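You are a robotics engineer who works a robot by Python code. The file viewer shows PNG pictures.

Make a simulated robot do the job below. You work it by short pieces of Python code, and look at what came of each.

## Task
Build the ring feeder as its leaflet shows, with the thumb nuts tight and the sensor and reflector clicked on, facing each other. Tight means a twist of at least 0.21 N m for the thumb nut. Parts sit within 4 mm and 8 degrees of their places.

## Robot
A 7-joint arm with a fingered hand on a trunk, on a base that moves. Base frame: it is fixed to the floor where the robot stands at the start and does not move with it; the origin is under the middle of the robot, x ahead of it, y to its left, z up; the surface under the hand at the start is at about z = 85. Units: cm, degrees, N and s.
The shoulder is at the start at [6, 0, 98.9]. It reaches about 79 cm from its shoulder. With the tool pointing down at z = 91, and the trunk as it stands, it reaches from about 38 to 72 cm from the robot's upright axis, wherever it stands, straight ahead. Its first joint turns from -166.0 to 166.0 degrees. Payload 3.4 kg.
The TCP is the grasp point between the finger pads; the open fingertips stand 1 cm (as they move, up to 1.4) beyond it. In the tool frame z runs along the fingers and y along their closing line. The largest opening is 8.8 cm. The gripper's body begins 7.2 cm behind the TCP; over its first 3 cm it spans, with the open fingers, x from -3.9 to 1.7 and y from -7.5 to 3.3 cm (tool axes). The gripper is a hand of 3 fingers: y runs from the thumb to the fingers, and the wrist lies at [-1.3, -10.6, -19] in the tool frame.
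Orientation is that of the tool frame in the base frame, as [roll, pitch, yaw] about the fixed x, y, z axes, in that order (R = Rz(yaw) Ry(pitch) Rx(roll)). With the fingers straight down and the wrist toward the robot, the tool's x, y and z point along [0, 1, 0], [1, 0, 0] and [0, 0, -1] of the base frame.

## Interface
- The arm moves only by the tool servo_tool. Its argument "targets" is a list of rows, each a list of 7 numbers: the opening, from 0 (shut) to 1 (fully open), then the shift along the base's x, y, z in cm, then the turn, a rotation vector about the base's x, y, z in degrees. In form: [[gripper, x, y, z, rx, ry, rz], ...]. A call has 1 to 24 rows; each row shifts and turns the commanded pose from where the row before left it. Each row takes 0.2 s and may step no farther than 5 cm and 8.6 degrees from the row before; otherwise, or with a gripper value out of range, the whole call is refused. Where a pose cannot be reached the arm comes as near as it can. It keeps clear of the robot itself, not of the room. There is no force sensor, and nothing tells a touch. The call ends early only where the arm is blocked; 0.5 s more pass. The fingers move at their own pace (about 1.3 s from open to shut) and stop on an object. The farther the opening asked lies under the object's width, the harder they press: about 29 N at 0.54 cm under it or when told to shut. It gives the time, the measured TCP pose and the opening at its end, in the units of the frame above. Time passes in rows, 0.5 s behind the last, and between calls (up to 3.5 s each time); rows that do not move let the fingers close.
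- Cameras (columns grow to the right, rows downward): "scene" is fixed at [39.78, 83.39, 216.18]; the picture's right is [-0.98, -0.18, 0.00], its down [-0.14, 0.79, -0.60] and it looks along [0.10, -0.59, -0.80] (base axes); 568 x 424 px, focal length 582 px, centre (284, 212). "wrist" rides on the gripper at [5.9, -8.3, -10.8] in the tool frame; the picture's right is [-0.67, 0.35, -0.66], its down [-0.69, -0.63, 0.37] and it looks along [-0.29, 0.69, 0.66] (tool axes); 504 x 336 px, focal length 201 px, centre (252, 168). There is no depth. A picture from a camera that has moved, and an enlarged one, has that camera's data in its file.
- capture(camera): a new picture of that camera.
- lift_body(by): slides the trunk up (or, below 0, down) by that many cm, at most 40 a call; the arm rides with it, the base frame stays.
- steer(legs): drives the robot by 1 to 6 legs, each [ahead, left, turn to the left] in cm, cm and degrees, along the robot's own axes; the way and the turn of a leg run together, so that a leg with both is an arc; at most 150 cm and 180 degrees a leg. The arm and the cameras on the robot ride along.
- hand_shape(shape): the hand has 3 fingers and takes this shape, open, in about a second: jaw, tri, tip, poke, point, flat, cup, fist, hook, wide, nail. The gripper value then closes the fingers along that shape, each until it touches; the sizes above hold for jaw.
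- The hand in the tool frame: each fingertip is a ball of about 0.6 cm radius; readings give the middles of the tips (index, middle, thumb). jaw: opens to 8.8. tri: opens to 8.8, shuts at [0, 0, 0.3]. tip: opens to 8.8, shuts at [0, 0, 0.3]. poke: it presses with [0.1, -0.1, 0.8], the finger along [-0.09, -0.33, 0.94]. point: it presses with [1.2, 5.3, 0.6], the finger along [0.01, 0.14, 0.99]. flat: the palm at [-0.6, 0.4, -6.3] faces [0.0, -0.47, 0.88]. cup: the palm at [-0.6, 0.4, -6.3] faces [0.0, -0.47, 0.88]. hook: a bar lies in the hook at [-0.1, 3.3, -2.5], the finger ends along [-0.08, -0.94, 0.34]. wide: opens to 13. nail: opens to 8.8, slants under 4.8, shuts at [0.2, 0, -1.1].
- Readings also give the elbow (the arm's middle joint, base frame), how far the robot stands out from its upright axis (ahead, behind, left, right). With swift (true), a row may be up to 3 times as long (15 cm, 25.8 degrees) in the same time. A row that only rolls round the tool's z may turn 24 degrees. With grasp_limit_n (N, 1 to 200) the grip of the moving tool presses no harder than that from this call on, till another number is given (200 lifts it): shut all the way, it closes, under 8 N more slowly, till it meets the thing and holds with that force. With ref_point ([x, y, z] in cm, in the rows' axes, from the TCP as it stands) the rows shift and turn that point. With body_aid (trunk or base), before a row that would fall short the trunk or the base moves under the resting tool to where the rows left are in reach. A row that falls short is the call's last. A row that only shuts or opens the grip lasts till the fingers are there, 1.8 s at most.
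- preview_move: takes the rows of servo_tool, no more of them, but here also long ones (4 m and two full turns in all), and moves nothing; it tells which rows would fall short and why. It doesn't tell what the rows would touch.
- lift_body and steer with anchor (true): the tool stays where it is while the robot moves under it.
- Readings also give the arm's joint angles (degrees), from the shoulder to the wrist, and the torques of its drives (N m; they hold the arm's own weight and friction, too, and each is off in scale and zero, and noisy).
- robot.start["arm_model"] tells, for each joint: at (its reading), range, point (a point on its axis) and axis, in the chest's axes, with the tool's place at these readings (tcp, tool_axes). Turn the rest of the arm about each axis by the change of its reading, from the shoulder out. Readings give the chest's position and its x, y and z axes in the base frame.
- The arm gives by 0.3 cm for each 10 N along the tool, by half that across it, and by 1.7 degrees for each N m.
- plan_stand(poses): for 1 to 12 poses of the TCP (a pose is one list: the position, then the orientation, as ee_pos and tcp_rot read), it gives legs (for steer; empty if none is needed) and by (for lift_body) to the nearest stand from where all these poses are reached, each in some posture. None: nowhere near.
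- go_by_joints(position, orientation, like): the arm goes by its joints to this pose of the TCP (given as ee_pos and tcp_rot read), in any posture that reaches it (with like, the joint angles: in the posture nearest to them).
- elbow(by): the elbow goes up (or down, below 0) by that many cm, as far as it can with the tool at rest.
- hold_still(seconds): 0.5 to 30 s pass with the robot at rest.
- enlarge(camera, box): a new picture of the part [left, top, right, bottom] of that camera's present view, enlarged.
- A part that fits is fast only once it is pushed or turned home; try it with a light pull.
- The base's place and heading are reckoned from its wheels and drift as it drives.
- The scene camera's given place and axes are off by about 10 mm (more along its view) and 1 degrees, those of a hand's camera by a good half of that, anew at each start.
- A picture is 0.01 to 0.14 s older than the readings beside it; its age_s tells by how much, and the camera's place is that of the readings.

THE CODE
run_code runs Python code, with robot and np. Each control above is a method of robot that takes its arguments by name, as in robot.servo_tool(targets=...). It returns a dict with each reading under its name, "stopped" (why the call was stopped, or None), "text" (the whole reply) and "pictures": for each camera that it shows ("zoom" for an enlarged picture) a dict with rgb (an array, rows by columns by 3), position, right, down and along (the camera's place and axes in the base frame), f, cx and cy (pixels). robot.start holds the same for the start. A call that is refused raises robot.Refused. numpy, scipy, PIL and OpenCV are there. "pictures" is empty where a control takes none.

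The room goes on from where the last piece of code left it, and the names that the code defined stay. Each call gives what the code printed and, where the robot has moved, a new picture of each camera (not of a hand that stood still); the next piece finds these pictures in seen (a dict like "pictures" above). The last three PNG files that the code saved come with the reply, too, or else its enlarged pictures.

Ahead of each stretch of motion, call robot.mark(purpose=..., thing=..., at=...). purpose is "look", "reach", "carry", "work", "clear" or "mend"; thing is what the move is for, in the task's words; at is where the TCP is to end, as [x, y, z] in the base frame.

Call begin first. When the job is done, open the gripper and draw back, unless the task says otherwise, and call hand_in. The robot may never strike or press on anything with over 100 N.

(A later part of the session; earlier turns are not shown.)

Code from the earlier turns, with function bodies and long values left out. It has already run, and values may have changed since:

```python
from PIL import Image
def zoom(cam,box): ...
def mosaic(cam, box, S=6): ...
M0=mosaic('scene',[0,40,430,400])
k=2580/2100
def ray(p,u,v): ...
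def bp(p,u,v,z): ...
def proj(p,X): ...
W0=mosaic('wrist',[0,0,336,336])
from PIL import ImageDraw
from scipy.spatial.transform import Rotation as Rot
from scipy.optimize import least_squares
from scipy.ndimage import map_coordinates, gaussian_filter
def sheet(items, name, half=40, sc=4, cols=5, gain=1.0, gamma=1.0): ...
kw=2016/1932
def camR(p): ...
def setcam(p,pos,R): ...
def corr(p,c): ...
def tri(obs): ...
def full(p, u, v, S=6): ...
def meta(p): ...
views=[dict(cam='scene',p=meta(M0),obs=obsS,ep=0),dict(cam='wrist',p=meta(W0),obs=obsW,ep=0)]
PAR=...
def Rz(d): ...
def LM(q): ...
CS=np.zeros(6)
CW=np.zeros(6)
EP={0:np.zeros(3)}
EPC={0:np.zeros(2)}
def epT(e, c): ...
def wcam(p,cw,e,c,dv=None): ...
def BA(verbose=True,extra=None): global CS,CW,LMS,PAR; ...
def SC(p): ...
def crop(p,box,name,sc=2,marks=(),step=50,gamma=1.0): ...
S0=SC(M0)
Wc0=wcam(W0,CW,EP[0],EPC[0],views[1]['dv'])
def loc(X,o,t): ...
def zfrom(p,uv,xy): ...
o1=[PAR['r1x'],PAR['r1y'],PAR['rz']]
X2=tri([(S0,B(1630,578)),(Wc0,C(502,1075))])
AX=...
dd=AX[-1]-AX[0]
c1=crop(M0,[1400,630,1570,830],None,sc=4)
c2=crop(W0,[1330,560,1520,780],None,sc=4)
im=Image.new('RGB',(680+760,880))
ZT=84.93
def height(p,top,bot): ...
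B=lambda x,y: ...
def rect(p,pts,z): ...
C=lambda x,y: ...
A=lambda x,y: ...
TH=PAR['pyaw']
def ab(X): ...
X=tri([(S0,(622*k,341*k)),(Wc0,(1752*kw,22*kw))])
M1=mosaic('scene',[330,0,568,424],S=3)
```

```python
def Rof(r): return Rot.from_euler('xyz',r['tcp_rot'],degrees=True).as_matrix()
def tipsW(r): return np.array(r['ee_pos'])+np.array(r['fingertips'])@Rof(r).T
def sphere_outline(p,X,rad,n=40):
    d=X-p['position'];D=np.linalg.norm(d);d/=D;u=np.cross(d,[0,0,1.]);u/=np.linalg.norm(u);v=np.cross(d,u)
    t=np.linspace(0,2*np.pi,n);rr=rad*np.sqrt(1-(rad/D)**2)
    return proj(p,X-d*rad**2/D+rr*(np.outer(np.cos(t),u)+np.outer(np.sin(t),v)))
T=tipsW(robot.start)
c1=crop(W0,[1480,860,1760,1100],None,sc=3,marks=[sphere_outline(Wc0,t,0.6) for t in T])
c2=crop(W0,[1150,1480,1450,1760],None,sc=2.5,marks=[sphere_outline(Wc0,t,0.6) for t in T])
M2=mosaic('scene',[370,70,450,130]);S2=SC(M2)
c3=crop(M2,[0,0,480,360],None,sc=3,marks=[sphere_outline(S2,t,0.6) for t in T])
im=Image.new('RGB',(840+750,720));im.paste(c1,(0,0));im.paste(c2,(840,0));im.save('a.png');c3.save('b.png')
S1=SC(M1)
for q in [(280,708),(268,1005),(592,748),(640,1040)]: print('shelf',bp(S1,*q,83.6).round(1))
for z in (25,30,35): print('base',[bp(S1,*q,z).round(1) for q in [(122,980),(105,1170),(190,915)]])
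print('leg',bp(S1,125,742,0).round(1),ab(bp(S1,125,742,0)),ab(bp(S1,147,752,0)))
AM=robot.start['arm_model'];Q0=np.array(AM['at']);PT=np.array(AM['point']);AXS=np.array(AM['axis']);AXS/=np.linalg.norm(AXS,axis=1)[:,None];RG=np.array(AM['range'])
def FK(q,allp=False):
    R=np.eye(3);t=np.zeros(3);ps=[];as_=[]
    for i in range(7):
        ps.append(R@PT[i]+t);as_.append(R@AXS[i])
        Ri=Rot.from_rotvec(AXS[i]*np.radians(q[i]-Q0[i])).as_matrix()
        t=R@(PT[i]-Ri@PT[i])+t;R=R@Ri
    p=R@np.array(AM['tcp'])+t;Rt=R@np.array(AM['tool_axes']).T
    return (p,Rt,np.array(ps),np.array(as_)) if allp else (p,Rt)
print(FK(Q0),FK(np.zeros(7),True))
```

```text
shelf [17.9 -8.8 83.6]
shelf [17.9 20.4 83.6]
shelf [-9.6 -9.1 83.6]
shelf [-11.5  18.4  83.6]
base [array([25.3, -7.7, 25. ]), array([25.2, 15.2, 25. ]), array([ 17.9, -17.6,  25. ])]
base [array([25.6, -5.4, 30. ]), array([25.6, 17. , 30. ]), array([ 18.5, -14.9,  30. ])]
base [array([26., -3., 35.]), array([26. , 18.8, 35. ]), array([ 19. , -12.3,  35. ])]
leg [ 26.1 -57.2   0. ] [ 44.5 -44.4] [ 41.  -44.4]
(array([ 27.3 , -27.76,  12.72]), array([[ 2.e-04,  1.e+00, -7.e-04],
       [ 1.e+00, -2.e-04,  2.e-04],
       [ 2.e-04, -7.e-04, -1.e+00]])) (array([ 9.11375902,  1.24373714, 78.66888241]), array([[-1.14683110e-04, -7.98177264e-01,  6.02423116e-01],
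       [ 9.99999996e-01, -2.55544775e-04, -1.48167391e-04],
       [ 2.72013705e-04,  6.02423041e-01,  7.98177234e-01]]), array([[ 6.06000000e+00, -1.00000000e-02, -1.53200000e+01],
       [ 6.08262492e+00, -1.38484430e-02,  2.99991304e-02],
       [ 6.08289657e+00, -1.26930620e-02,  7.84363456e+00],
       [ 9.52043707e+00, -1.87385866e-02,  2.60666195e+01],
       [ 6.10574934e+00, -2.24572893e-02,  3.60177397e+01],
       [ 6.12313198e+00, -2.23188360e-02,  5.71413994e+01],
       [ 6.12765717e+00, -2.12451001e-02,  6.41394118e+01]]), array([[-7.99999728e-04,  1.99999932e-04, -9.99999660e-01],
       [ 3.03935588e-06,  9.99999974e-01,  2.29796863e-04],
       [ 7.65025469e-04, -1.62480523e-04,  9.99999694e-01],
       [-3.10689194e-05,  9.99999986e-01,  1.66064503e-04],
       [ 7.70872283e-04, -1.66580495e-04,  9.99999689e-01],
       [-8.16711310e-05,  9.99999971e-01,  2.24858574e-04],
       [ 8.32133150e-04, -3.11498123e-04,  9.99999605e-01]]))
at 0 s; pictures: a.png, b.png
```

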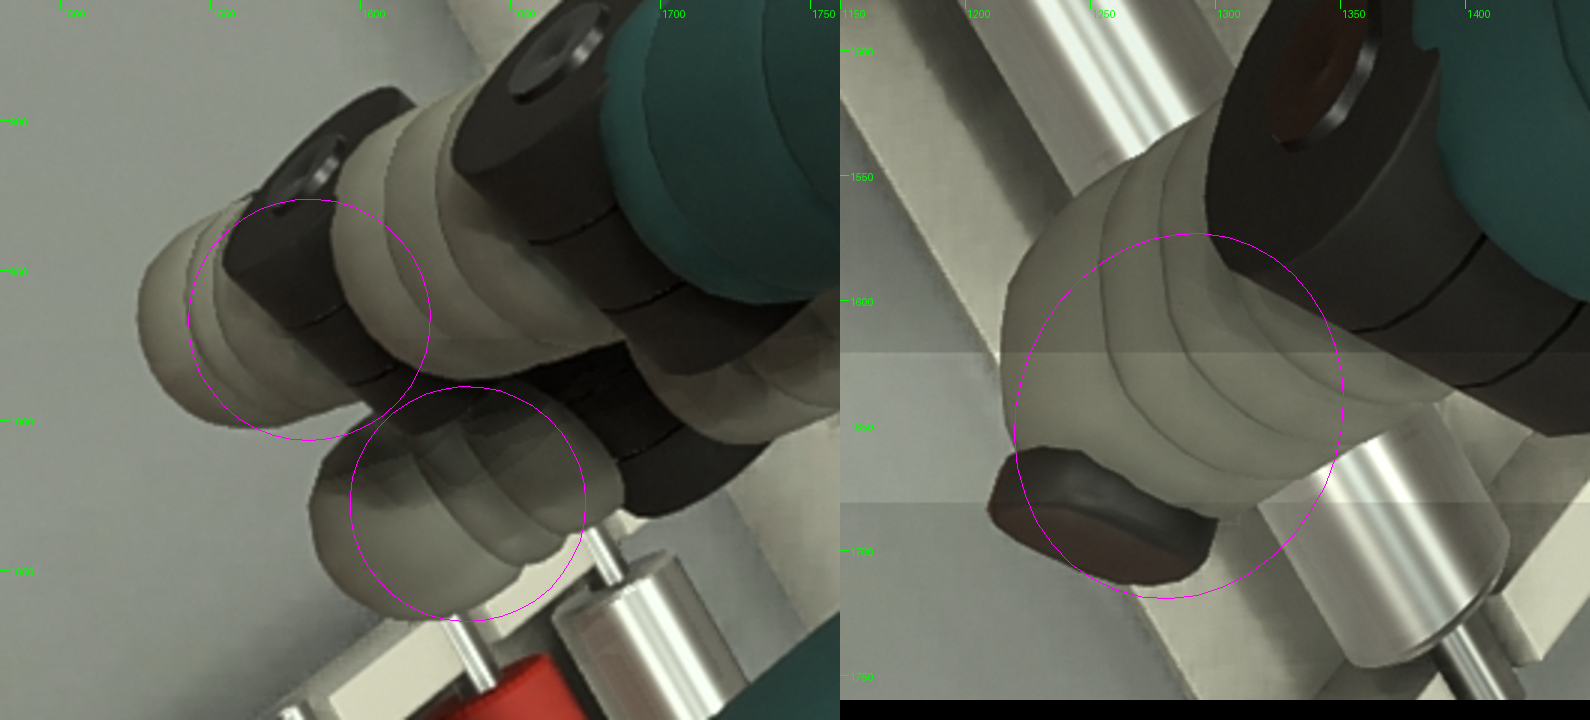

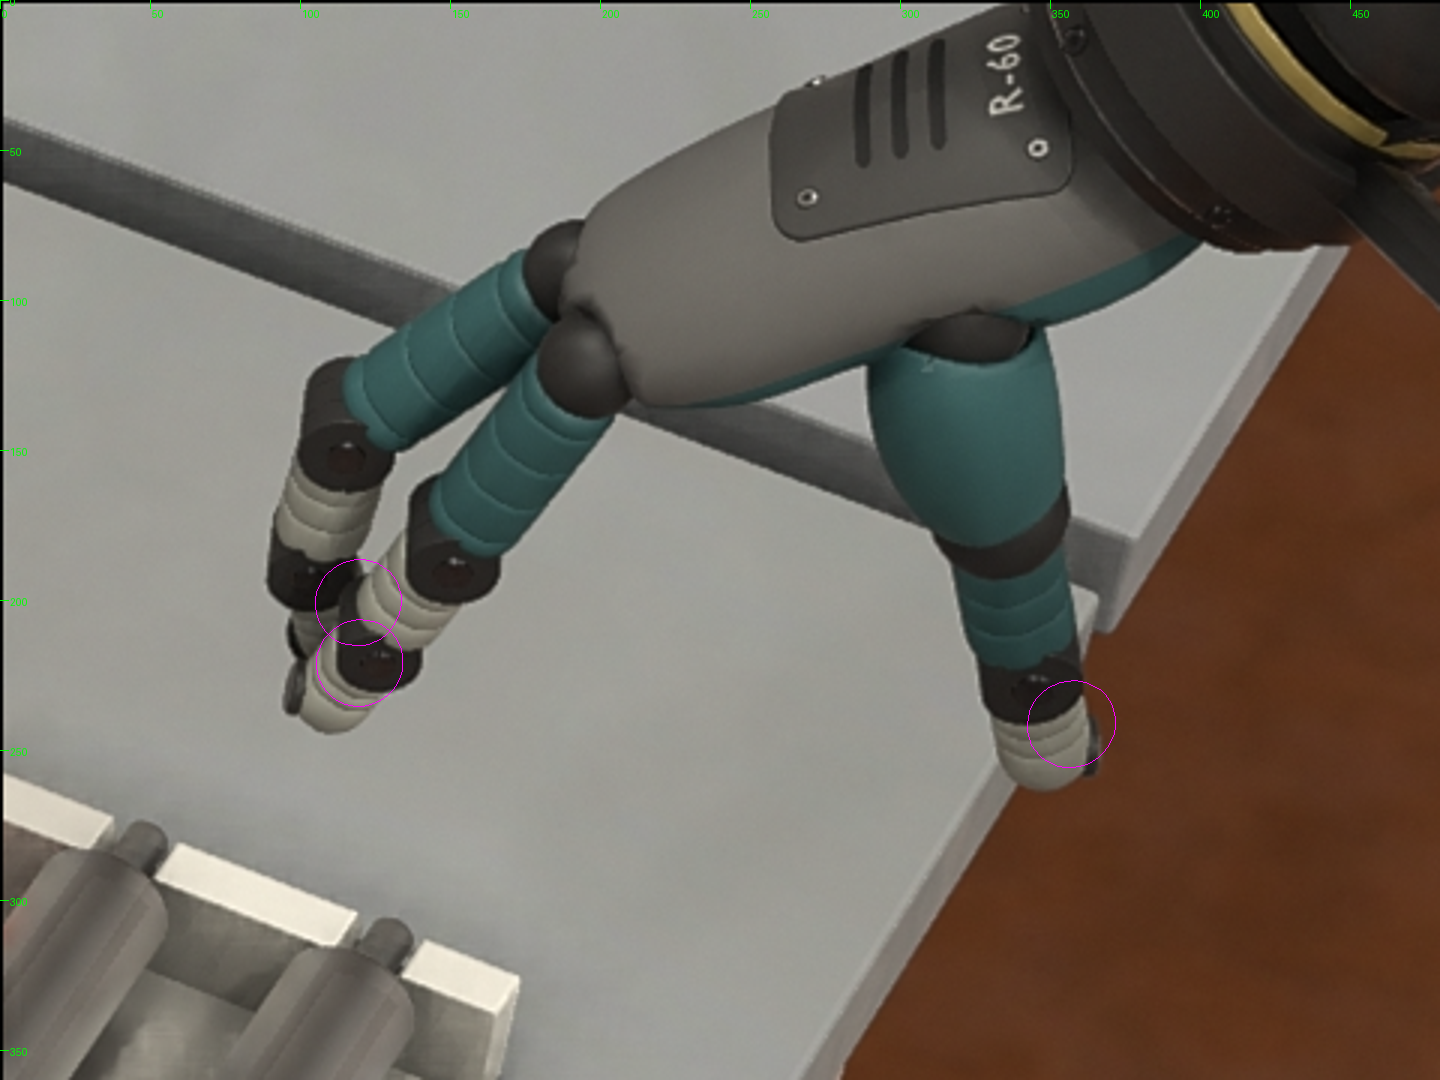

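```python
Rt0=Rof(robot.start);wp=robot.start['pictures']['wrist']
MR=Rt0.T@camR(wp);MT=Rt0.T@(wp['position']-np.array(robot.start['ee_pos']));print(MR.round(4),MT.round(3))
def toolpose(p):  # tool pose from a wrist picture's nominal data
    R=camR(p)@MR.T;return np.array(p['position'])-R@MT,R
# observations of points fixed in the tool: (view index of the wrist view, camera, picture data, tool point, uv, sigma)
TOBS=[]
ft=np.array(robot.start['fingertips'])
TOBS+=[(1,'wrist',meta(W0),ft[0],(1480+(310-53)/3,860+(320-9)/3),4),(1,'wrist',meta(W0),ft[1],(1480+(468-43)/3,860+(504+2)/3),4),(1,'wrist',meta(W0),ft[2],(1150+(1165-840)/2.5,1480+345/2.5),8)]
TOBS+=[(1,'scene',meta(M2),ft[0],(111.7,231.7),1.5),(1,'scene',meta(M2),ft[2],(347.7,248.3),1.5)]
def BA(verbose=True,extra=None):
    global CS,CW,PAR,LMS
    keys=list(PAR);wi=[i for i,v in enumerate(views) if v['cam']=='wrist'];eps=[e for e in EP if e!=0]
    x0=np.concatenate([[PAR[k_] for k_ in keys],CS,CW]+[EP[e] for e in eps]+[views[i].get('dv',np.zeros(6)) for i in wi])
    def un(x):
        n=len(keys);q=dict(zip(keys,x[:n]));cs=x[n:n+6];cw=x[n+6:n+12];n+=12
        E={0:np.zeros(3)}
        for e in eps: E[e]=x[n:n+3];n+=3
        return q,cs,cw,E,x[n:].reshape(-1,6)
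    def res(x,rep=False):
        q,cs,cw,E,dv=un(x);L=LM(q);r=[cs/[.8,.8,1.5,.8,.8,.8],cw/[.4,.4,.6,.5,.5,.5],(dv/[.04,.04,.04,.1,.1,.1]).ravel()]
        for e in eps: r.append(E[e]/[2,2,2])
        r.append([(q['pz']-86.0)/1.0,(q['rz']-q['pz']-2.43)/1.0,(q['yz']-q['rz']-2.55)/0.1])
        if extra: r.append(extra(q))
        cams={}
        for i,v in enumerate(views):
            if v['cam']=='scene': c=corr(v['p'],cs);sg=0.5
            else: c=wcam(v['p'],cw,E[v['ep']],EPC[v['ep']],dv[wi.index(i)]);sg=0.9
            cams[i]=c
            ns=list(v['obs']);e=proj(c,np.array([L[n] for n in ns]))-np.array([v['obs'][n] for n in ns])
            r.append(e.ravel()/sg)
            if rep: print(i,v['cam'],'rms %.2f'%np.sqrt((e**2).mean()),{n:tuple(float(t) for t in x_.round(1)) for n,x_ in zip(ns,e) if np.abs(x_).max()>3*sg},v.get('dv',np.zeros(0)).round(2))
        Rc=MR@Rot.from_rotvec(np.radians(cw[3:])).as_matrix();tc=MT+MR@cw[:3]
        for i,cam,p,Xt,uv,sg in TOBS:
            if cam=='wrist': e=proj(setcam(p,tc,Rc),Xt)-uv
            else:
                c=cams[i];X=c['position']+camR(c)@(Rc.T@(Xt-tc));e=proj(corr(p,cs),X)-uv
            r.append(e/sg)
            if rep: print('  tip',cam,e.round(1),end='')
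        if rep: print()
        return np.concatenate(r)
    s=least_squares(res,x0,loss='soft_l1',f_scale=2.0)
    q,CS,CW,E,dv=un(s.x);PAR=dict(q);EP.update(E);LMS=LM(PAR)
    for i,d in zip(wi,dv): views[i]['dv']=d
    sd=np.sqrt(np.diag(np.linalg.pinv(s.jac.T@s.jac)));qs,css,cws,Es,_=un(sd)
    if verbose:
        res(s.x,True)
        print(' '.join(f'{k_}={PAR[k_]:.2f}({qs[k_]:.2f})' for k_ in keys))
        print('CS',CS.round(2),css.round(2));print('CW',CW.round(2),cws.round(2));print({e:(EP[e].round(2),Es[e].round(2)) for e in eps})
BA()
```

```text
[[-0.668  -0.687  -0.2858]
 [ 0.3495 -0.6288  0.6946]
 [-0.6569  0.3641  0.6602]] [  5.914  -8.342 -10.734]
0 scene rms 0.16 {} []
1 wrist rms 0.37 {} [-0.    0.    0.   -0.   -0.01 -0.02]
  tip wrist [1.3 2.6]  tip wrist [-2.8 -2.9]  tip wrist [-3.  -0.7]  tip scene [-0.3 -2.3]  tip scene [0.3 0.7]
px=52.18(0.18) py=-10.25(0.16) pz=86.40(0.19) pyaw=-20.80(0.26) sa=10.98(0.06) sb=20.97(0.12) ta=6.19(0.04) tbL=18.16(0.11) tbR=-16.19(0.10) th=6.58(0.05) pa=10.26(0.06) pb=-9.01(0.06) ph=5.36(0.05) da=2.49(0.02) db=-19.77(0.12) dh=2.87(0.04) r1x=75.34(0.32) r1y=5.78(0.30) r1t=-20.77(0.27) r2x=71.95(0.30) r2y=-48.41(0.25) r2t=-20.80(0.27) rz=88.84(0.18) b1x=86.48(0.40) b1y=18.36(0.38) b1t=-20.55(0.27) b2x=88.12(0.40) b2y=13.10(0.37) b2t=-20.66(0.27) bz=86.82(0.20) n0x=71.05(0.27) n0y=-21.41(0.21) n1x=86.94(0.45) n1y=35.65(0.46) n2x=77.42(0.40) n2y=32.66(0.42) n3x=68.51(0.37) n3y=35.89(0.41) nz=86.67(0.20) yx=57.08(0.27) yy=18.92(0.30) yt=-1.77(0.45) yz=91.39(0.21)
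CS [-0.08 -0.28 -0.26 -0.8   0.11  0.6 ] [0.52 0.24 0.85 0.05 0.16 0.22]
CW [ 0.21 -0.02 -0.53 -0.11  0.34 -0.13] [0.06 0.08 0.1  0.2  0.16 0.19]
{}
at 0 s; pictures: none, as the robot has not moved
```

```python
TH=PAR['pyaw']
RD=np.array([[0,1,0],[1,0,0],[0,0,-1.]]).T
def Rtool(psi,tilt=(0,0,0)): return Rot.from_rotvec(np.radians(tilt)).as_matrix()@Rz(TH+psi)@RD
def W_(a,b,z): return Rz(TH)@np.array([a,b,0.])+[0,0,z]
def abz(X): return Rz(-TH)@np.array(X,float)
def IK(p,R,q0,it=120):
    q=np.array(q0,float)
    for _ in range(it):
        pc,Rc,ps,as_=FK(q,True)
        e=np.concatenate([p-pc,20*Rot.from_matrix(R@Rc.T).as_rotvec()])
        J=np.concatenate([np.cross(as_,pc-ps).T,20*as_.T])
        Ji=J.T@np.linalg.inv(J@J.T+1.0*np.eye(6))
        m=(q-RG.mean(1))/(np.ptp(RG,axis=1)/2)
        dq=Ji@e+(np.eye(7)-Ji@J)@(-0.08*m**5)
        dq*=min(1,0.25/max(1e-9,np.abs(dq).max()))
        q=np.clip(q+np.degrees(dq),RG[:,0],RG[:,1])
        if np.linalg.norm(e)<0.01 and np.abs(dq).max()<2e-3: break
    return q,np.linalg.norm(e)
def test(stand,poses,zc=98.96,q=Q0,hd=0):
    for n,a,b,z,psi in poses:
        p=Rz(-hd)@np.array([a-stand[0],b-stand[1],z-zc]);R=Rz(psi-hd)@RD
        q,e=IK(p,R,q);print(n,q.round(0),round(e,2))
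test((15.5,-8),[('r2',84.6,-19.8,88,0),('r2up',84.6,-19.8,96,0),('far',58.8,9.9,96,0),('far',58.8,9.9,88.5,0),('r1',68.6,32.1,88,0),('r1up',68.6,32.1,97,0),('near',46.4,9.9,96,0),('near',46.4,9.9,88.5,0),
 ('rk0',44,-27.2,87,0),('f1',52.6,23.9,89,90),('rk7',76.2,-27.2,87,0),('f8',52.6,-4.1,89,90),('rk0',44,-27.2,87,0),('f8-',52.6,-4.1,89,-90),('f1-',52.6,23.9,89,-90)])
```

```text
r2 [ 10.  54.  -9.  50.  23.  41. -25.] 0.01
r2up [ 10.  54. -11.  37.  21.  55. -21.] 0.01
far [-39.  -3.  -7. 119. -33.  37.  54.] 0.01
far [-39.   4.  -7. 125. -47.  25.  71.] 0.0
r1 [-45.  51.   3.  55. -37.  52.  64.] 0.0
r1up [-44.  50.   6.  41. -34.  66.  55.] 0.01
near [-45. -25.   3. 138. -36.  47.  69.] 0.0
near [-40. -17.   9. 147. -48.  34.  86.] 0.01
rk0 [-24. -47. -74. 144. -33.  30. -27.] 0.0
f1 [-153.  -51.  -98.  107.  -35.   39.  -30.] 0.0
rk7 [-116.  -62. -110.   77.  -61.   42.    6.] 0.0
f8 [-94. -49. -89. 121. -14.  57. -78.] 0.0
rk0 [-19. -36. -71. 144. -10.  26. -48.] 0.0
f8- [ 80. -50.  88. 121.  14.  66.  89.] 0.0
f1- [ 93. -66. 109.  61.  28. 104. 118.] 0.01
at 0 s; pictures: none, as the robot has not moved
```

```python
import time
ST=dict(r=robot.start,ep=0,g=1.0)
LOG=[]
def note(r,pr=True):
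    ST['r']=r;LOG.append({k_:v for k_,v in r.items() if k_ not in('pictures','text')})
    if pr: status()
    return r
def toW(p,R):
    Re,te=epT(EP[ST['ep']],EPC[ST['ep']]);return Re@p+te,Re@R
def toR(p,R):
    Re,te=epT(EP[ST['ep']],EPC[ST['ep']]);return Re.T@(p-te),Re.T@R
def meas(): r=ST['r'];return np.array(r['ee_pos']),Rof(r)
def psit(R):
    Q=Rz(-TH)@R@RD.T;psi=np.degrees(np.arctan2(Q[1,0]-Q[0,1],Q[0,0]+Q[1,1]))
    return psi,np.degrees(Rot.from_matrix(Q@Rz(-psi)).as_rotvec())
def status():
    r=ST['r'];p,R=toW(*meas());ps,tl=psit(R)
    s=f"t={r['time_s']} abz={abz(p).round(2)} psi={ps:.2f} tilt={tl[:2].round(2)} w={r['width']} q={np.round(r['joint angles']).astype(int).tolist()} zc={r['chest position'][2]} stop={r['stopped']}"
    if 'cp' in ST: s+=f" err={(Rz(-TH)@(meas()[0]-ST['cp'])).round(2)} {(Rz(-TH)@np.degrees(Rot.from_matrix(meas()[1]@ST['cR'].T).as_rotvec())).round(2)}"
    print(s)
    extra=[l for l in r['text'].split('\n') if l.split(':')[0] not in r]
    if extra: print('   ',extra)
def resync(): ST['cp'],ST['cR']=meas()
def drive(a,b,hd=0,anchor=False):
    x,y,h=ST['r']['robot x, y, heading'];pw,Rw=toW(np.array([x,y,0.]),Rz(h))
    hw=np.degrees(np.arctan2(Rw[1,0],Rw[0,0]));th=TH+hd-hw
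    if abs(th)<1.5: th=0
    d=Rz(-hw-th/2)@(W_(a,b,0)-pw)/np.sinc(np.radians(th/2)/np.pi)
    kw_=dict(anchor=True) if anchor else {}
    r=robot.steer(legs=[[float(d[0]),float(d[1]),float(th)]],**kw_)
    old=ST['ep'];ep=max(EP)+1;c=np.array(r['robot x, y, heading'][:2]);Re,te=epT(EP[old],EPC[old]);c3=np.array([*c,0])
    EP[ep]=np.array([*(Re@c3+te-c3)[:2],EP[old][2]]);EPC[ep]=c;ST['ep']=ep;ST['r']=r;resync();note(r);print(r['robot x, y, heading'],r['stands out'])
    return r
resync()
robot.mark(purpose='reach',thing='side rail',at=[71.95,-48.41,88.0])
r=drive(15.5,-8)
```

```text
t=1.8 abz=[ 42.12 -35.9  111.66] psi=0.10 tilt=[ 0.  -0.1] w=8.77 q=[38, -8, -28, 94, 30, 79, -68] zc=98.94 stop=None err=[0. 0. 0.] [0. 0. 0.]
[11.21, -12.59, -20.7] [33.5, 26.6, 27.9, 33.6]
at 2 s; pictures: scene, wrist
```

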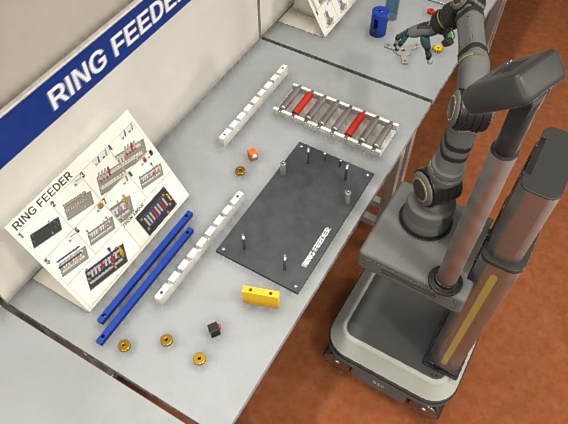

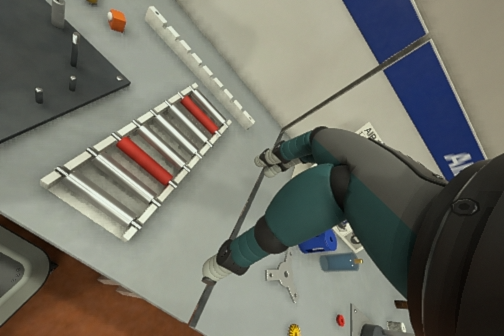

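```python
def gray(p):
    if '_g' not in p: p['_g']=gaussian_filter(p['rgb'].astype(np.float32).mean(2),0.8)
    return p['_g']
def meta(p): return {k_:v for k_,v in p.items() if k_ not in('rgb','_g')}
def circ(c,X,rad,n=48,N=(0,0,1)):
    N=np.array(N,float);u=np.cross(N,[0.3,1,0.01]);u/=np.linalg.norm(u);v=np.cross(N,u)
    t=np.linspace(0,2*np.pi,n,endpoint=False);return proj(c,X+rad*(np.outer(np.cos(t),u)+np.outer(np.sin(t),v)))
def samp(G,P): return map_coordinates(G,[P[...,1]-0.5,P[...,0]-0.5],order=1,mode='nearest')
def findcirc(pic,c,X,rad,pol,search=30,N=(0,0,1),clip=12):
    G=gray(pic);E=circ(c,X,rad,N=N);c0=proj(c,X)
    T=np.roll(E,-1,0)-np.roll(E,1,0);Nn=np.stack([T[:,1],-T[:,0]],1);Nn/=np.linalg.norm(Nn,axis=1)[:,None]
    Nn*=np.sign(((E-c0)*Nn).sum(1))[:,None]
    def sc(sh,w=1.5):
        P=E[None]+sh[:,None];d=pol*(samp(G,P+w*Nn)-samp(G,P-w*Nn));return np.clip(d,-clip,clip).mean(1)/clip
    g=np.arange(-search,search+0.1,1.0);sh=np.stack(np.meshgrid(g,g),-1).reshape(-1,2)
    s=sc(sh);b=sh[s.argmax()].copy();smax=s.max()
    o=np.arange(-3,3.01,0.25);ds=0
    for _ in range(3):
        P=(E+b+ds*Nn)[:,None]+o[None,:,None]*Nn[:,None];d=pol*(samp(G,P+0.7*Nn[:,None])-samp(G,P-0.7*Nn[:,None]))
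        d=np.maximum(d,0);w=np.maximum(d-0.6*d.max(1,keepdims=True),0);off=(w*o).sum(1)/(w.sum(1)+1e-9);ok=d.max(1)>2
        if ok.sum()<12: return c0+b,0,0
        Aa=np.c_[Nn,np.ones(len(Nn))][ok];f=least_squares(lambda x:Aa@x-off[ok],np.zeros(3),loss='cauchy',f_scale=0.5).x;b+=f[:2];ds+=f[2]
    return c0+b,smax,ds
def ltype(n):
    if n.startswith('sc'): return 0.5,-1
    if n[0]=='r' and n[1] in '12': return 0.465,1
    if n[0]=='b' and n[1] in '12': return 0.5,1
    if n[0]=='y': return 0.46,1
    if n.startswith('nut'): return 0.43,1
    if n.startswith('tip'): return 0.3,-1
GONE=set()
def WC(p,dv=None): return wcam(p,CW,EP[ST['ep']],EPC[ST['ep']],dv)
def inview(c,X,m=25):
    if (X-c['position'])@c['along']<3: return False
    u=proj(c,X);H,W=c['rgb'].shape[:2];return m<u[0]<W-m and m<u[1]<H-m
def detect(pic,c,names=None,search=30,show='sh.png'):
    out={};its=[]
    for n in (names or LMS):
        if n in GONE or ltype(n) is None or not inview(c,LMS[n]): continue
        rad,pol=ltype(n);uv,s,ds=findcirc(pic,c,LMS[n],rad,pol,search)
        out[n]=(uv,s,ds,uv-proj(c,LMS[n]))
        its.append((f'{n} {s:.2f}',pic,uv[0],uv[1],[uv,circ(c,LMS[n],rad)+out[n][3]]))
    if show and its: sheet(its,show,half=40,sc=2,cols=10)
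    print({n:(round(float(v[1]),2),round(float(v[2]),1),v[3].round(1).tolist()) for n,v in out.items()})
    return out
W1=mosaic('wrist',[0,0,340,336])
D=detect(W1,WC(W1),search=35)
crop(W1,[0,0,1600,1500],'a.png',sc=1,step=100)
```

```text
{'scFR': (1.0, -0.1, [-9.2, 2.2]), 'tipFR': (0.62, -3.3, [-25.8, 18.4]), 'r2L': (1.0, -0.1, [-9.6, -0.3]), 'r2R': (1.0, -0.1, [-4.3, -0.2])}
at 2 s; pictures: sh.png, a.png
```

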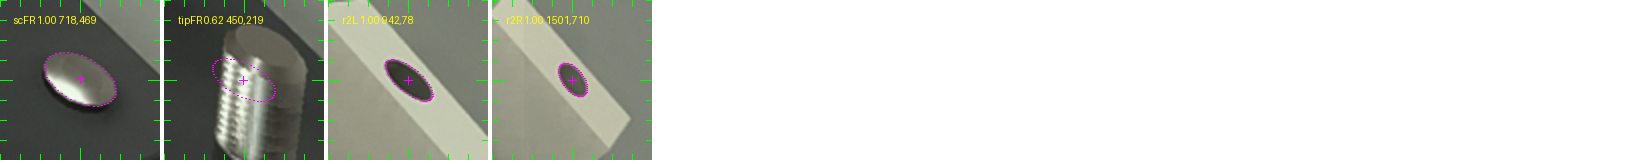

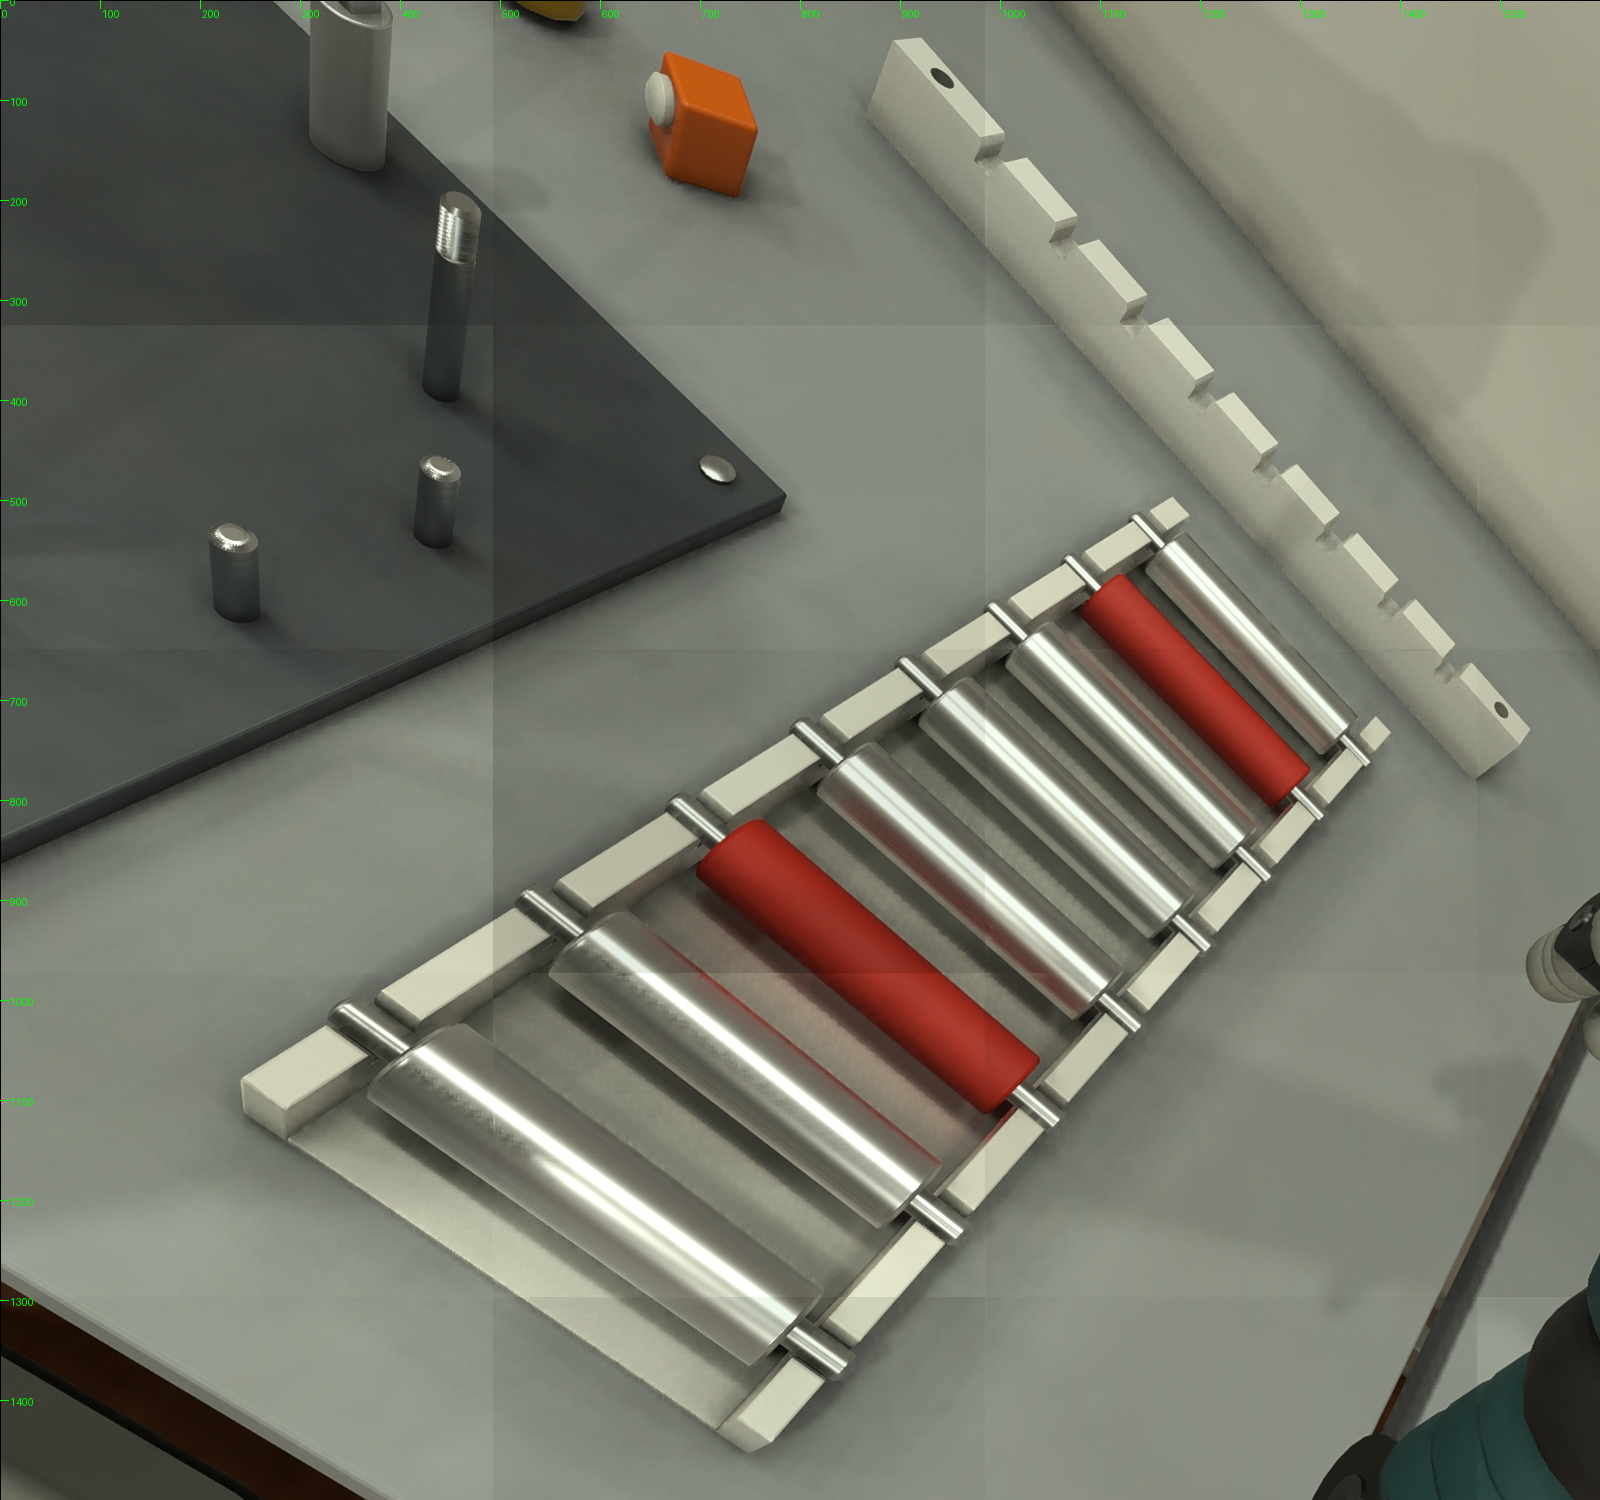

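```python
PAR.update(kx=46.9,ky=-46.6,kt=-20.8,ka=18.5,kb=6.7,kz=87.6)
LM0=LM
def LM(q):
    L=LM0(q)
    for fn,s in (('F',1),('N',-1)):
        for e,t in (('L',1),('R',-1)): L['k'+fn+e]=np.array([q['kx'],q['ky'],q['kz']])+Rz(q['kt'])@[s*q['ka'],t*q['kb'],0]
    return L
B=lambda x,y:(1610+x/2.2,230+y/2.2);C=lambda x,y:(1080+x/1.5,1050+y/1.5)
views[0]['obs'].update(kNL=B(1478,981),kNR=B(1723,606),kFL=B(59,395),kFR=B(339,62))
views[1]['obs'].update(kNL=C(90,589),kNR=C(432,1162))
o=dict(kNL=(241,1078),kNR=(772,1442),kFL=(1172,497),kFR=(1390,733),dowF=(440,465),dowN=(231,533),tipFR=(457.5,202))
o.update({n:tuple(D[n][0]) for n in ('scFR','r2L','r2R')})
views.append(dict(cam='wrist',p=meta(W1),obs=o,ep=1))
sheet([(n,W1,*uv,[np.array(uv)]) for n,uv in o.items()],'sh.png',half=24,sc=4,cols=10)
BA()
```

```text
0 scene rms 0.19 {} []
1 wrist rms 0.46 {} [-0.    0.    0.   -0.04  0.02 -0.07]
2 wrist rms 0.57 {} [ 0.   -0.   -0.    0.04 -0.02  0.05]
  tip wrist [0.5 2.7]  tip wrist [-3.5 -2.8]  tip wrist [-4.6 -1.2]  tip scene [-0.4 -2.8]  tip scene [0.2 0.2]
px=52.14(0.18) py=-10.26(0.16) pz=86.39(0.19) pyaw=-20.77(0.26) sa=10.98(0.06) sb=20.97(0.12) ta=6.18(0.04) tbL=18.17(0.11) tbR=-16.17(0.09) th=6.59(0.05) pa=10.26(0.06) pb=-9.00(0.06) ph=5.36(0.04) da=2.49(0.02) db=-19.77(0.11) dh=2.85(0.03) r1x=75.30(0.32) r1y=5.77(0.30) r1t=-20.75(0.27) r2x=71.92(0.30) r2y=-48.42(0.25) r2t=-20.78(0.27) rz=88.82(0.18) b1x=86.43(0.40) b1y=18.35(0.38) b1t=-20.53(0.27) b2x=88.06(0.40) b2y=13.09(0.37) b2t=-20.64(0.27) bz=86.81(0.19) n0x=71.02(0.27) n0y=-21.41(0.21) n1x=86.88(0.44) n1y=35.64(0.46) n2x=77.36(0.39) n2y=32.65(0.42) n3x=68.46(0.37) n3y=35.87(0.41) nz=86.66(0.19) yx=57.04(0.27) yy=18.90(0.30) yt=-1.76(0.45) yz=91.37(0.20) kx=46.38(0.17) ky=-46.53(0.16) kt=-20.75(0.27) ka=18.42(0.11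) kb=6.69(0.04) kz=87.59(0.18)
CS [-0.06 -0.24 -0.18 -0.79  0.11  0.59] [0.51 0.23 0.84 0.05 0.16 0.21]
CW [ 0.24 -0.01 -0.54 -0.09  0.28 -0.12] [0.05 0.07 0.1  0.19 0.14 0.18]
{1: (array([ 0.31, -0.08, -0.24]), array([0.14, 0.16, 0.16]))}
at 2 s; pictures: sh.png
```

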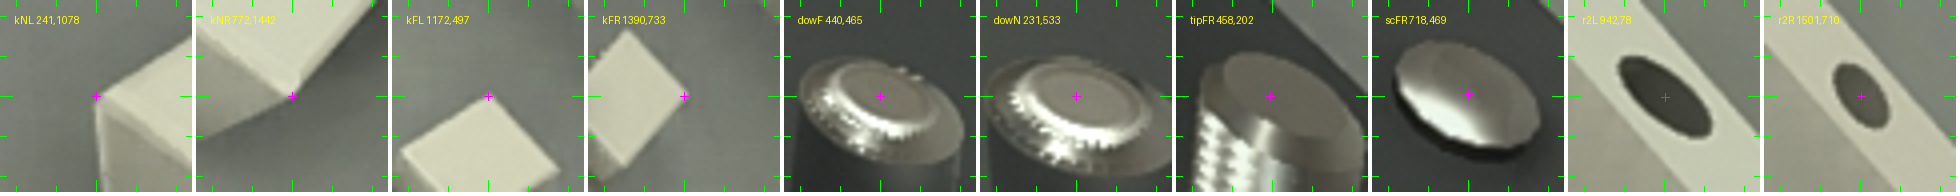

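```python
TH=PAR['pyaw']
def WP(a,b,z,psi=0,g=None,tilt=(0,0),v=4.0,r=3.0,w=7.5):
    return dict(p=W_(a,b,z),R=Rtool(psi,Rz(TH)@[tilt[0],tilt[1],0]),g=g,v=v,r=r,w=w)
def plan(wps,acc=1.3):
    # smooth rows through way points (world frame), corners rounded, eased in and out
    P=[ST['cp']];Rs=[ST['cR']];G=[ST['g']];V=[None];Wm=[None];RR=[0]
    for w in wps:
        p,R=toR(w['p'],w['R']);P.append(p);Rs.append(R);G.append(G[-1] if w['g'] is None else w['g']);V.append(w['v']);Wm.append(w['w']);RR.append(w['r'])
    X=[];last=None
    for p,R,g in zip(P,Rs,G):
        ps,tl=psit(R)
        if last is not None: ps=last+(ps-last+180)%360-180
        last=ps;X.append(np.r_[p,ps,tl[:2],g])
    X=np.array(X);n=len(X)
    def dist(d): return max(np.linalg.norm(d[:3]),np.linalg.norm(d[3:6])/2.0,1e-6)
    pts=[X[0]];lim=[(V[1],Wm[1])]
    def line(a,b,l):
        for t in np.linspace(0,1,max(2,int(dist(b-a)/0.05)))[1:]: pts.append(a+(b-a)*t);lim.append(l)
    cur=X[0]
    for i in range(1,n):
        if i<n-1 and RR[i]>0:
            d0=dist(X[i]-X[i-1]);d1=dist(X[i+1]-X[i])
            f0=min(RR[i]/d0,0.5 if i>1 else 0.9);f1=min(RR[i]/d1,0.5 if i<n-2 else 0.9)
            a=X[i]+(X[i-1]-X[i])*f0;b=X[i]+(X[i+1]-X[i])*f1
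            line(cur,a,(V[i],Wm[i]))
            for t in np.linspace(0,1,60)[1:]:
                pts.append((1-t)**2*a+2*t*(1-t)*X[i]+t*t*b);lim.append(((1-t)*V[i]+t*V[i+1],Wm[i+1]))
            cur=b
        else: line(cur,X[i],(V[i],Wm[i]));cur=X[i]
    pts=np.array(pts);lim=np.array(lim);d=np.diff(pts,axis=0)
    dp=np.linalg.norm(d[:,:3],axis=1);dr=np.linalg.norm(d[:,3:6],axis=1);ds=np.maximum(np.maximum(dp,dr/2),1e-7)
    vm=ds/np.maximum(np.maximum(dp/lim[1:,0],dr/lim[1:,1]),1e-9);v=np.r_[0,np.minimum(vm,np.r_[vm[1:],0])]
    for i in range(1,len(v)): v[i]=min(v[i],np.sqrt(v[i-1]**2+2*acc*ds[i-1]))
    for i in range(len(v)-2,-1,-1): v[i]=min(v[i],np.sqrt(v[i+1]**2+2*acc*ds[i]))
    t=np.r_[0,np.cumsum(2*ds/np.maximum(v[1:]+v[:-1],1e-6))] if len(ds)>1 else np.array([0,1.])
    N=max(1,int(np.ceil(t[-1]-0.02)));ts=np.linspace(0,t[-1],N+1)[1:]
    Y=np.stack([np.interp(ts,t,pts[:,j]) for j in range(7)],1)
    out=[]
    for y in Y: out.append((y[:3],Rtool(y[3],Rz(TH)@[y[4],y[5],0]),float(np.clip(y[6],0,1))))
    return out
def torows(seq,p=None,R=None):
    p=ST['cp'] if p is None else p;R=ST['cR'] if R is None else R;rows=[]
    for p2,R2,g in seq:
        rows.append([round(g,4),*[float(x) for x in (p2-p)],*[float(x) for x in np.degrees(Rot.from_matrix(R2@R.T).as_rotvec())]]);p,R=p2,R2
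    return rows
def run(seq,pr=True,**kw_):
    n=len(seq);k_=int(np.ceil(n/24));sz=int(np.ceil(n/k_))
    for i in range(0,n,sz):
        part=seq[i:i+sz];r=robot.servo_tool(targets=torows(part),**kw_)
        ST['cp'],ST['cR'],ST['g']=part[-1];note(r,False)
        if r['stopped']:
            status();resync();raise RuntimeError('stopped: '+str(r['stopped']))
    if pr: status()
    return r
def go(*wps,pr=True,hold=0,then=None,**kw_):
    seq=plan(wps)
    if then is not None: seq.append((seq[-1][0],seq[-1][1],then))
    seq+=[seq[-1]]*hold
    return run(seq,pr,**kw_)
def grip(g,pr=True,hold=0,**kw_): return run([(ST['cp'],ST['cR'],g)]*(1+hold),pr,**kw_)
def prev(*wps):
    seq=plan(wps);n=len(seq)
    if n>24: seq=[seq[int(i)] for i in np.linspace(0,n-1,24)]
    r=robot.preview_move(targets=torows(seq));print(n,'rows;',r['text'])
r2=abz([PAR['r2x'],PAR['r2y'],PAR['rz']]);print(r2)
wps=[WP(r2[0]-6,r2[1]-1.5,r2[2]+9,0,0.55,r=10),WP(r2[0],r2[1],r2[2]+3.5,0,0.5)]
print(np.round(torows(plan(wps)),2));prev(*wps)
```

```text
[ 84.4157878  -19.76428438  88.81873053]
[[ 0.99  0.57  0.02 -0.2   0.    0.    0.  ]
 [ 0.97  1.71  0.05 -0.61  0.    0.    0.01]
 [ 0.94  2.85  0.08 -1.01  0.    0.01  0.01]
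 [ 0.9   3.61  0.1  -1.28  0.    0.01  0.02]
 [ 0.86  3.63  0.1  -1.29  0.    0.01  0.02]
 [ 0.82  3.63  0.1  -1.29  0.    0.01  0.02]
 [ 0.77  3.63  0.1  -1.29  0.    0.01  0.02]
 [ 0.73  3.63  0.1  -1.29  0.    0.01  0.02]
 [ 0.69  3.63  0.1  -1.29  0.    0.01  0.02]
 [ 0.65  3.63  0.1  -1.3   0.    0.01  0.02]
 [ 0.61  3.57  0.05 -1.45  0.    0.01  0.01]
 [ 0.57  3.46 -0.02 -1.7   0.    0.01  0.01]
 [ 0.54  3.28 -0.12 -1.97  0.    0.    0.01]
 [ 0.52  2.43 -0.17 -1.78  0.    0.    0.  ]
 [ 0.5   1.38 -0.14 -1.17  0.    0.    0.  ]
 [ 0.5   0.45 -0.05 -0.4   0.    0.    0.  ]]
16 rows; every row is in reach
fingertips at the last pose, as now bent (base frame): [[76.7, -49.3, 92.1], [76.3, -50.7, 92.0], [67.3, -46.3, 92.3]]
at 2 s; pictures: scene, wrist
```

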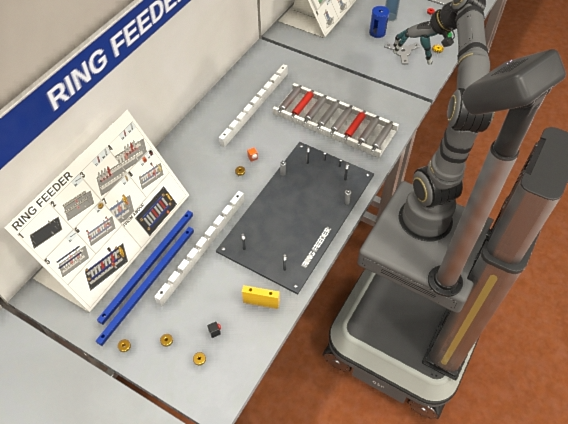

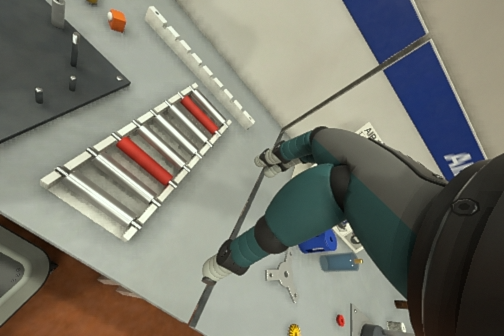

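```python
robot.mark(purpose='reach',thing='side rail',at=W_(r2[0],r2[1],r2[2]-1).tolist())
go(*wps)
W2=mosaic('wrist',[0,0,504,336]);c=WC(W2)
D=detect(W2,c,search=30)
T=tipsW(ST['r']);Re,te=epT(EP[ST['ep']],EPC[ST['ep']]);T=T@Re.T+te
crop(W2,[0,0,3024,2016],'a.png',sc=0.6,step=200,marks=[sphere_outline(c,t,0.6) for t in T]);print(ST['r']['fingertips'])
```

```text
t=6.1 abz=[ 84.49 -19.72  92.23] psi=-0.06 tilt=[0. 0.] w=4.32 q=[10, 53, -9, 44, 20, 48, -22] zc=98.96 stop=None err=[ 0.08  0.04 -0.09] [-0.    0.   -0.06]
{'r2L': (1.0, 0.3, [8.9, -9.3]), 'r2R': (1.0, -0.1, [-7.3, -16.7])}
[[0.48, 2.8, 0.42], [-0.98, 2.8, 0.29], [0.01, -2.92, 0.2]]
at 6 s; pictures: scene, wrist, sh.png, a.png
```

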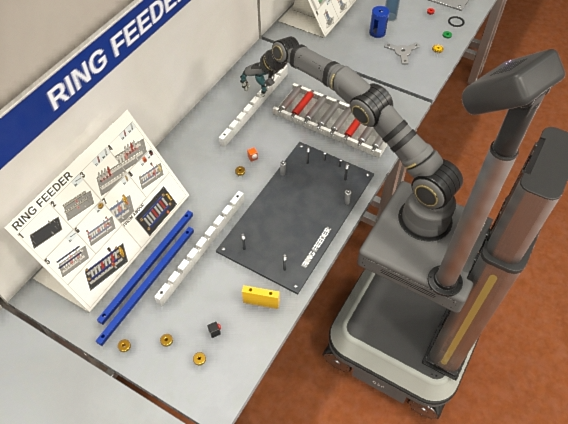

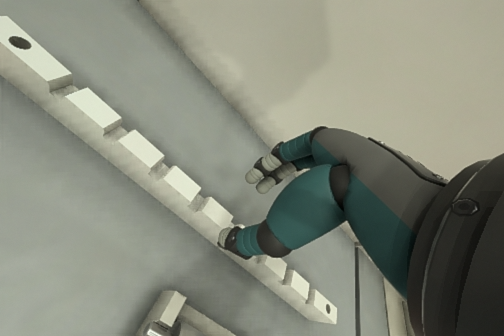

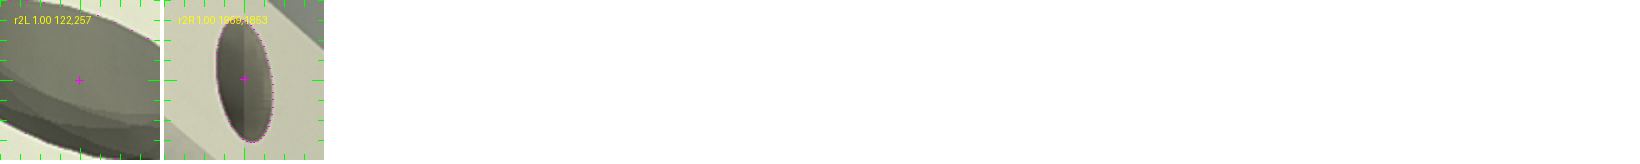

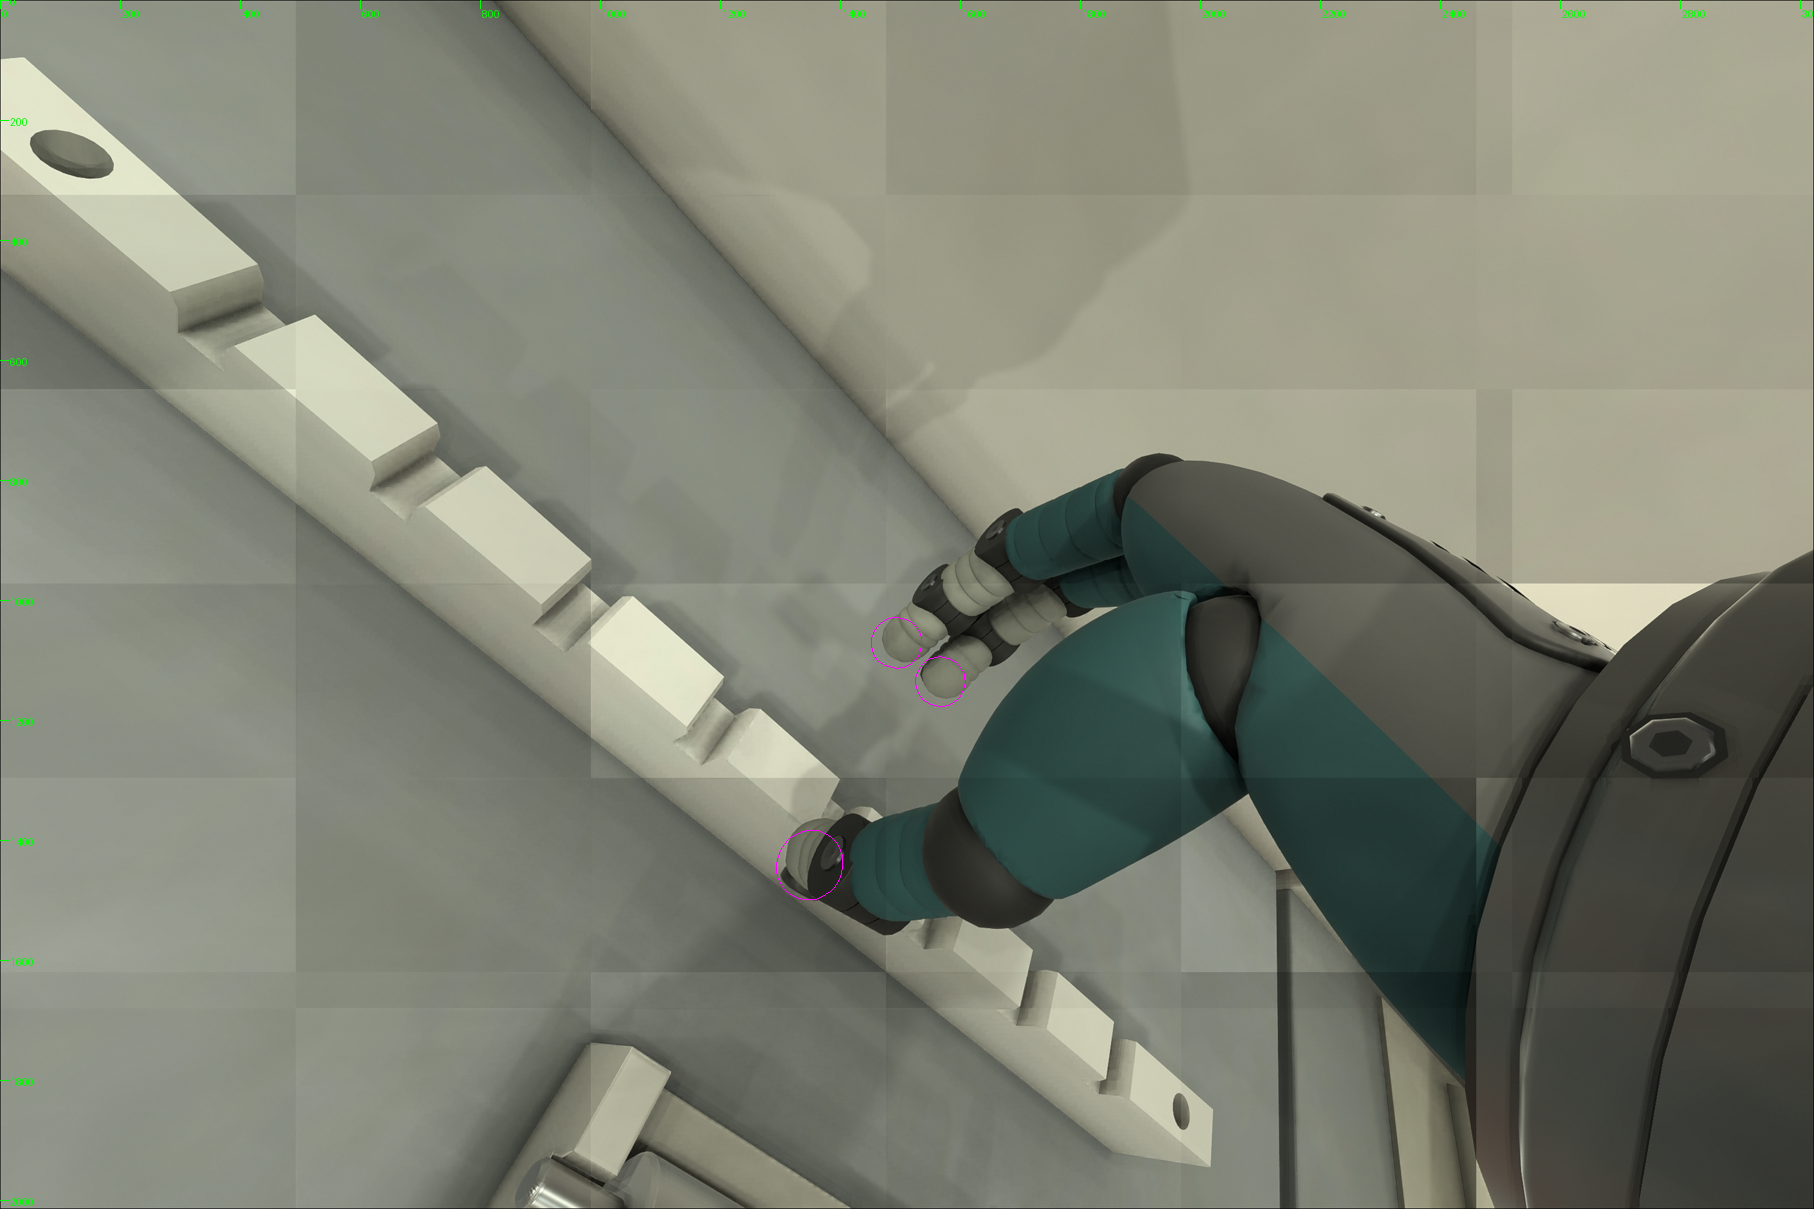

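```python
def scz(X,half=45):
    b=SC(robot.start['pictures']['scene']);u=proj(b,X)
    z=zoom('scene',[u[0]-47.33,u[1]-35.33,u[0]+47.33,u[1]+35.33]);return z
Z=scz(T.mean(0));Zc=SC(Z);print(meta(Z))
c1=crop(W2,[1420,960,1660,1200],None,sc=3,step=20,marks=[sphere_outline(c,t,0.6) for t in T])
c2=crop(W2,[1260,1320,1500,1560],None,sc=3,step=20,marks=[sphere_outline(c,t,0.6) for t in T])
im=Image.new('RGB',(1440,720));im.paste(c1,(0,0));im.paste(c2,(720,0));im.save('a.png')
crop(Z,[160,90,400,290],'b.png',sc=4,step=20,marks=[sphere_outline(Zc,t,0.6) for t in T])
print([proj(c,t).round(1) for t in T],[proj(Zc,t).round(1) for t in T],proj(c,LMS['kFR']))
```

```text
{'position': array([ 39.78,  83.39, 216.18]), 'right': array([-0.9844, -0.1759,  0.    ]), 'down': array([-0.1413,  0.7911, -0.5951]), 'along': array([ 0.1047, -0.5858, -0.8037]), 'f': 3493.6, 'cx': 475.6, 'cy': 938.3, 'age_s': 0.05}
[array([1494.1, 1071.6]), array([1567.3, 1135.9]), array([1350.1, 1441. ])] [array([246.5, 208.3]), array([261.5, 189.7]), array([345.2, 238.2])] [1750.217156   2222.19007752]
at 6 s; pictures: a.png, b.png
```

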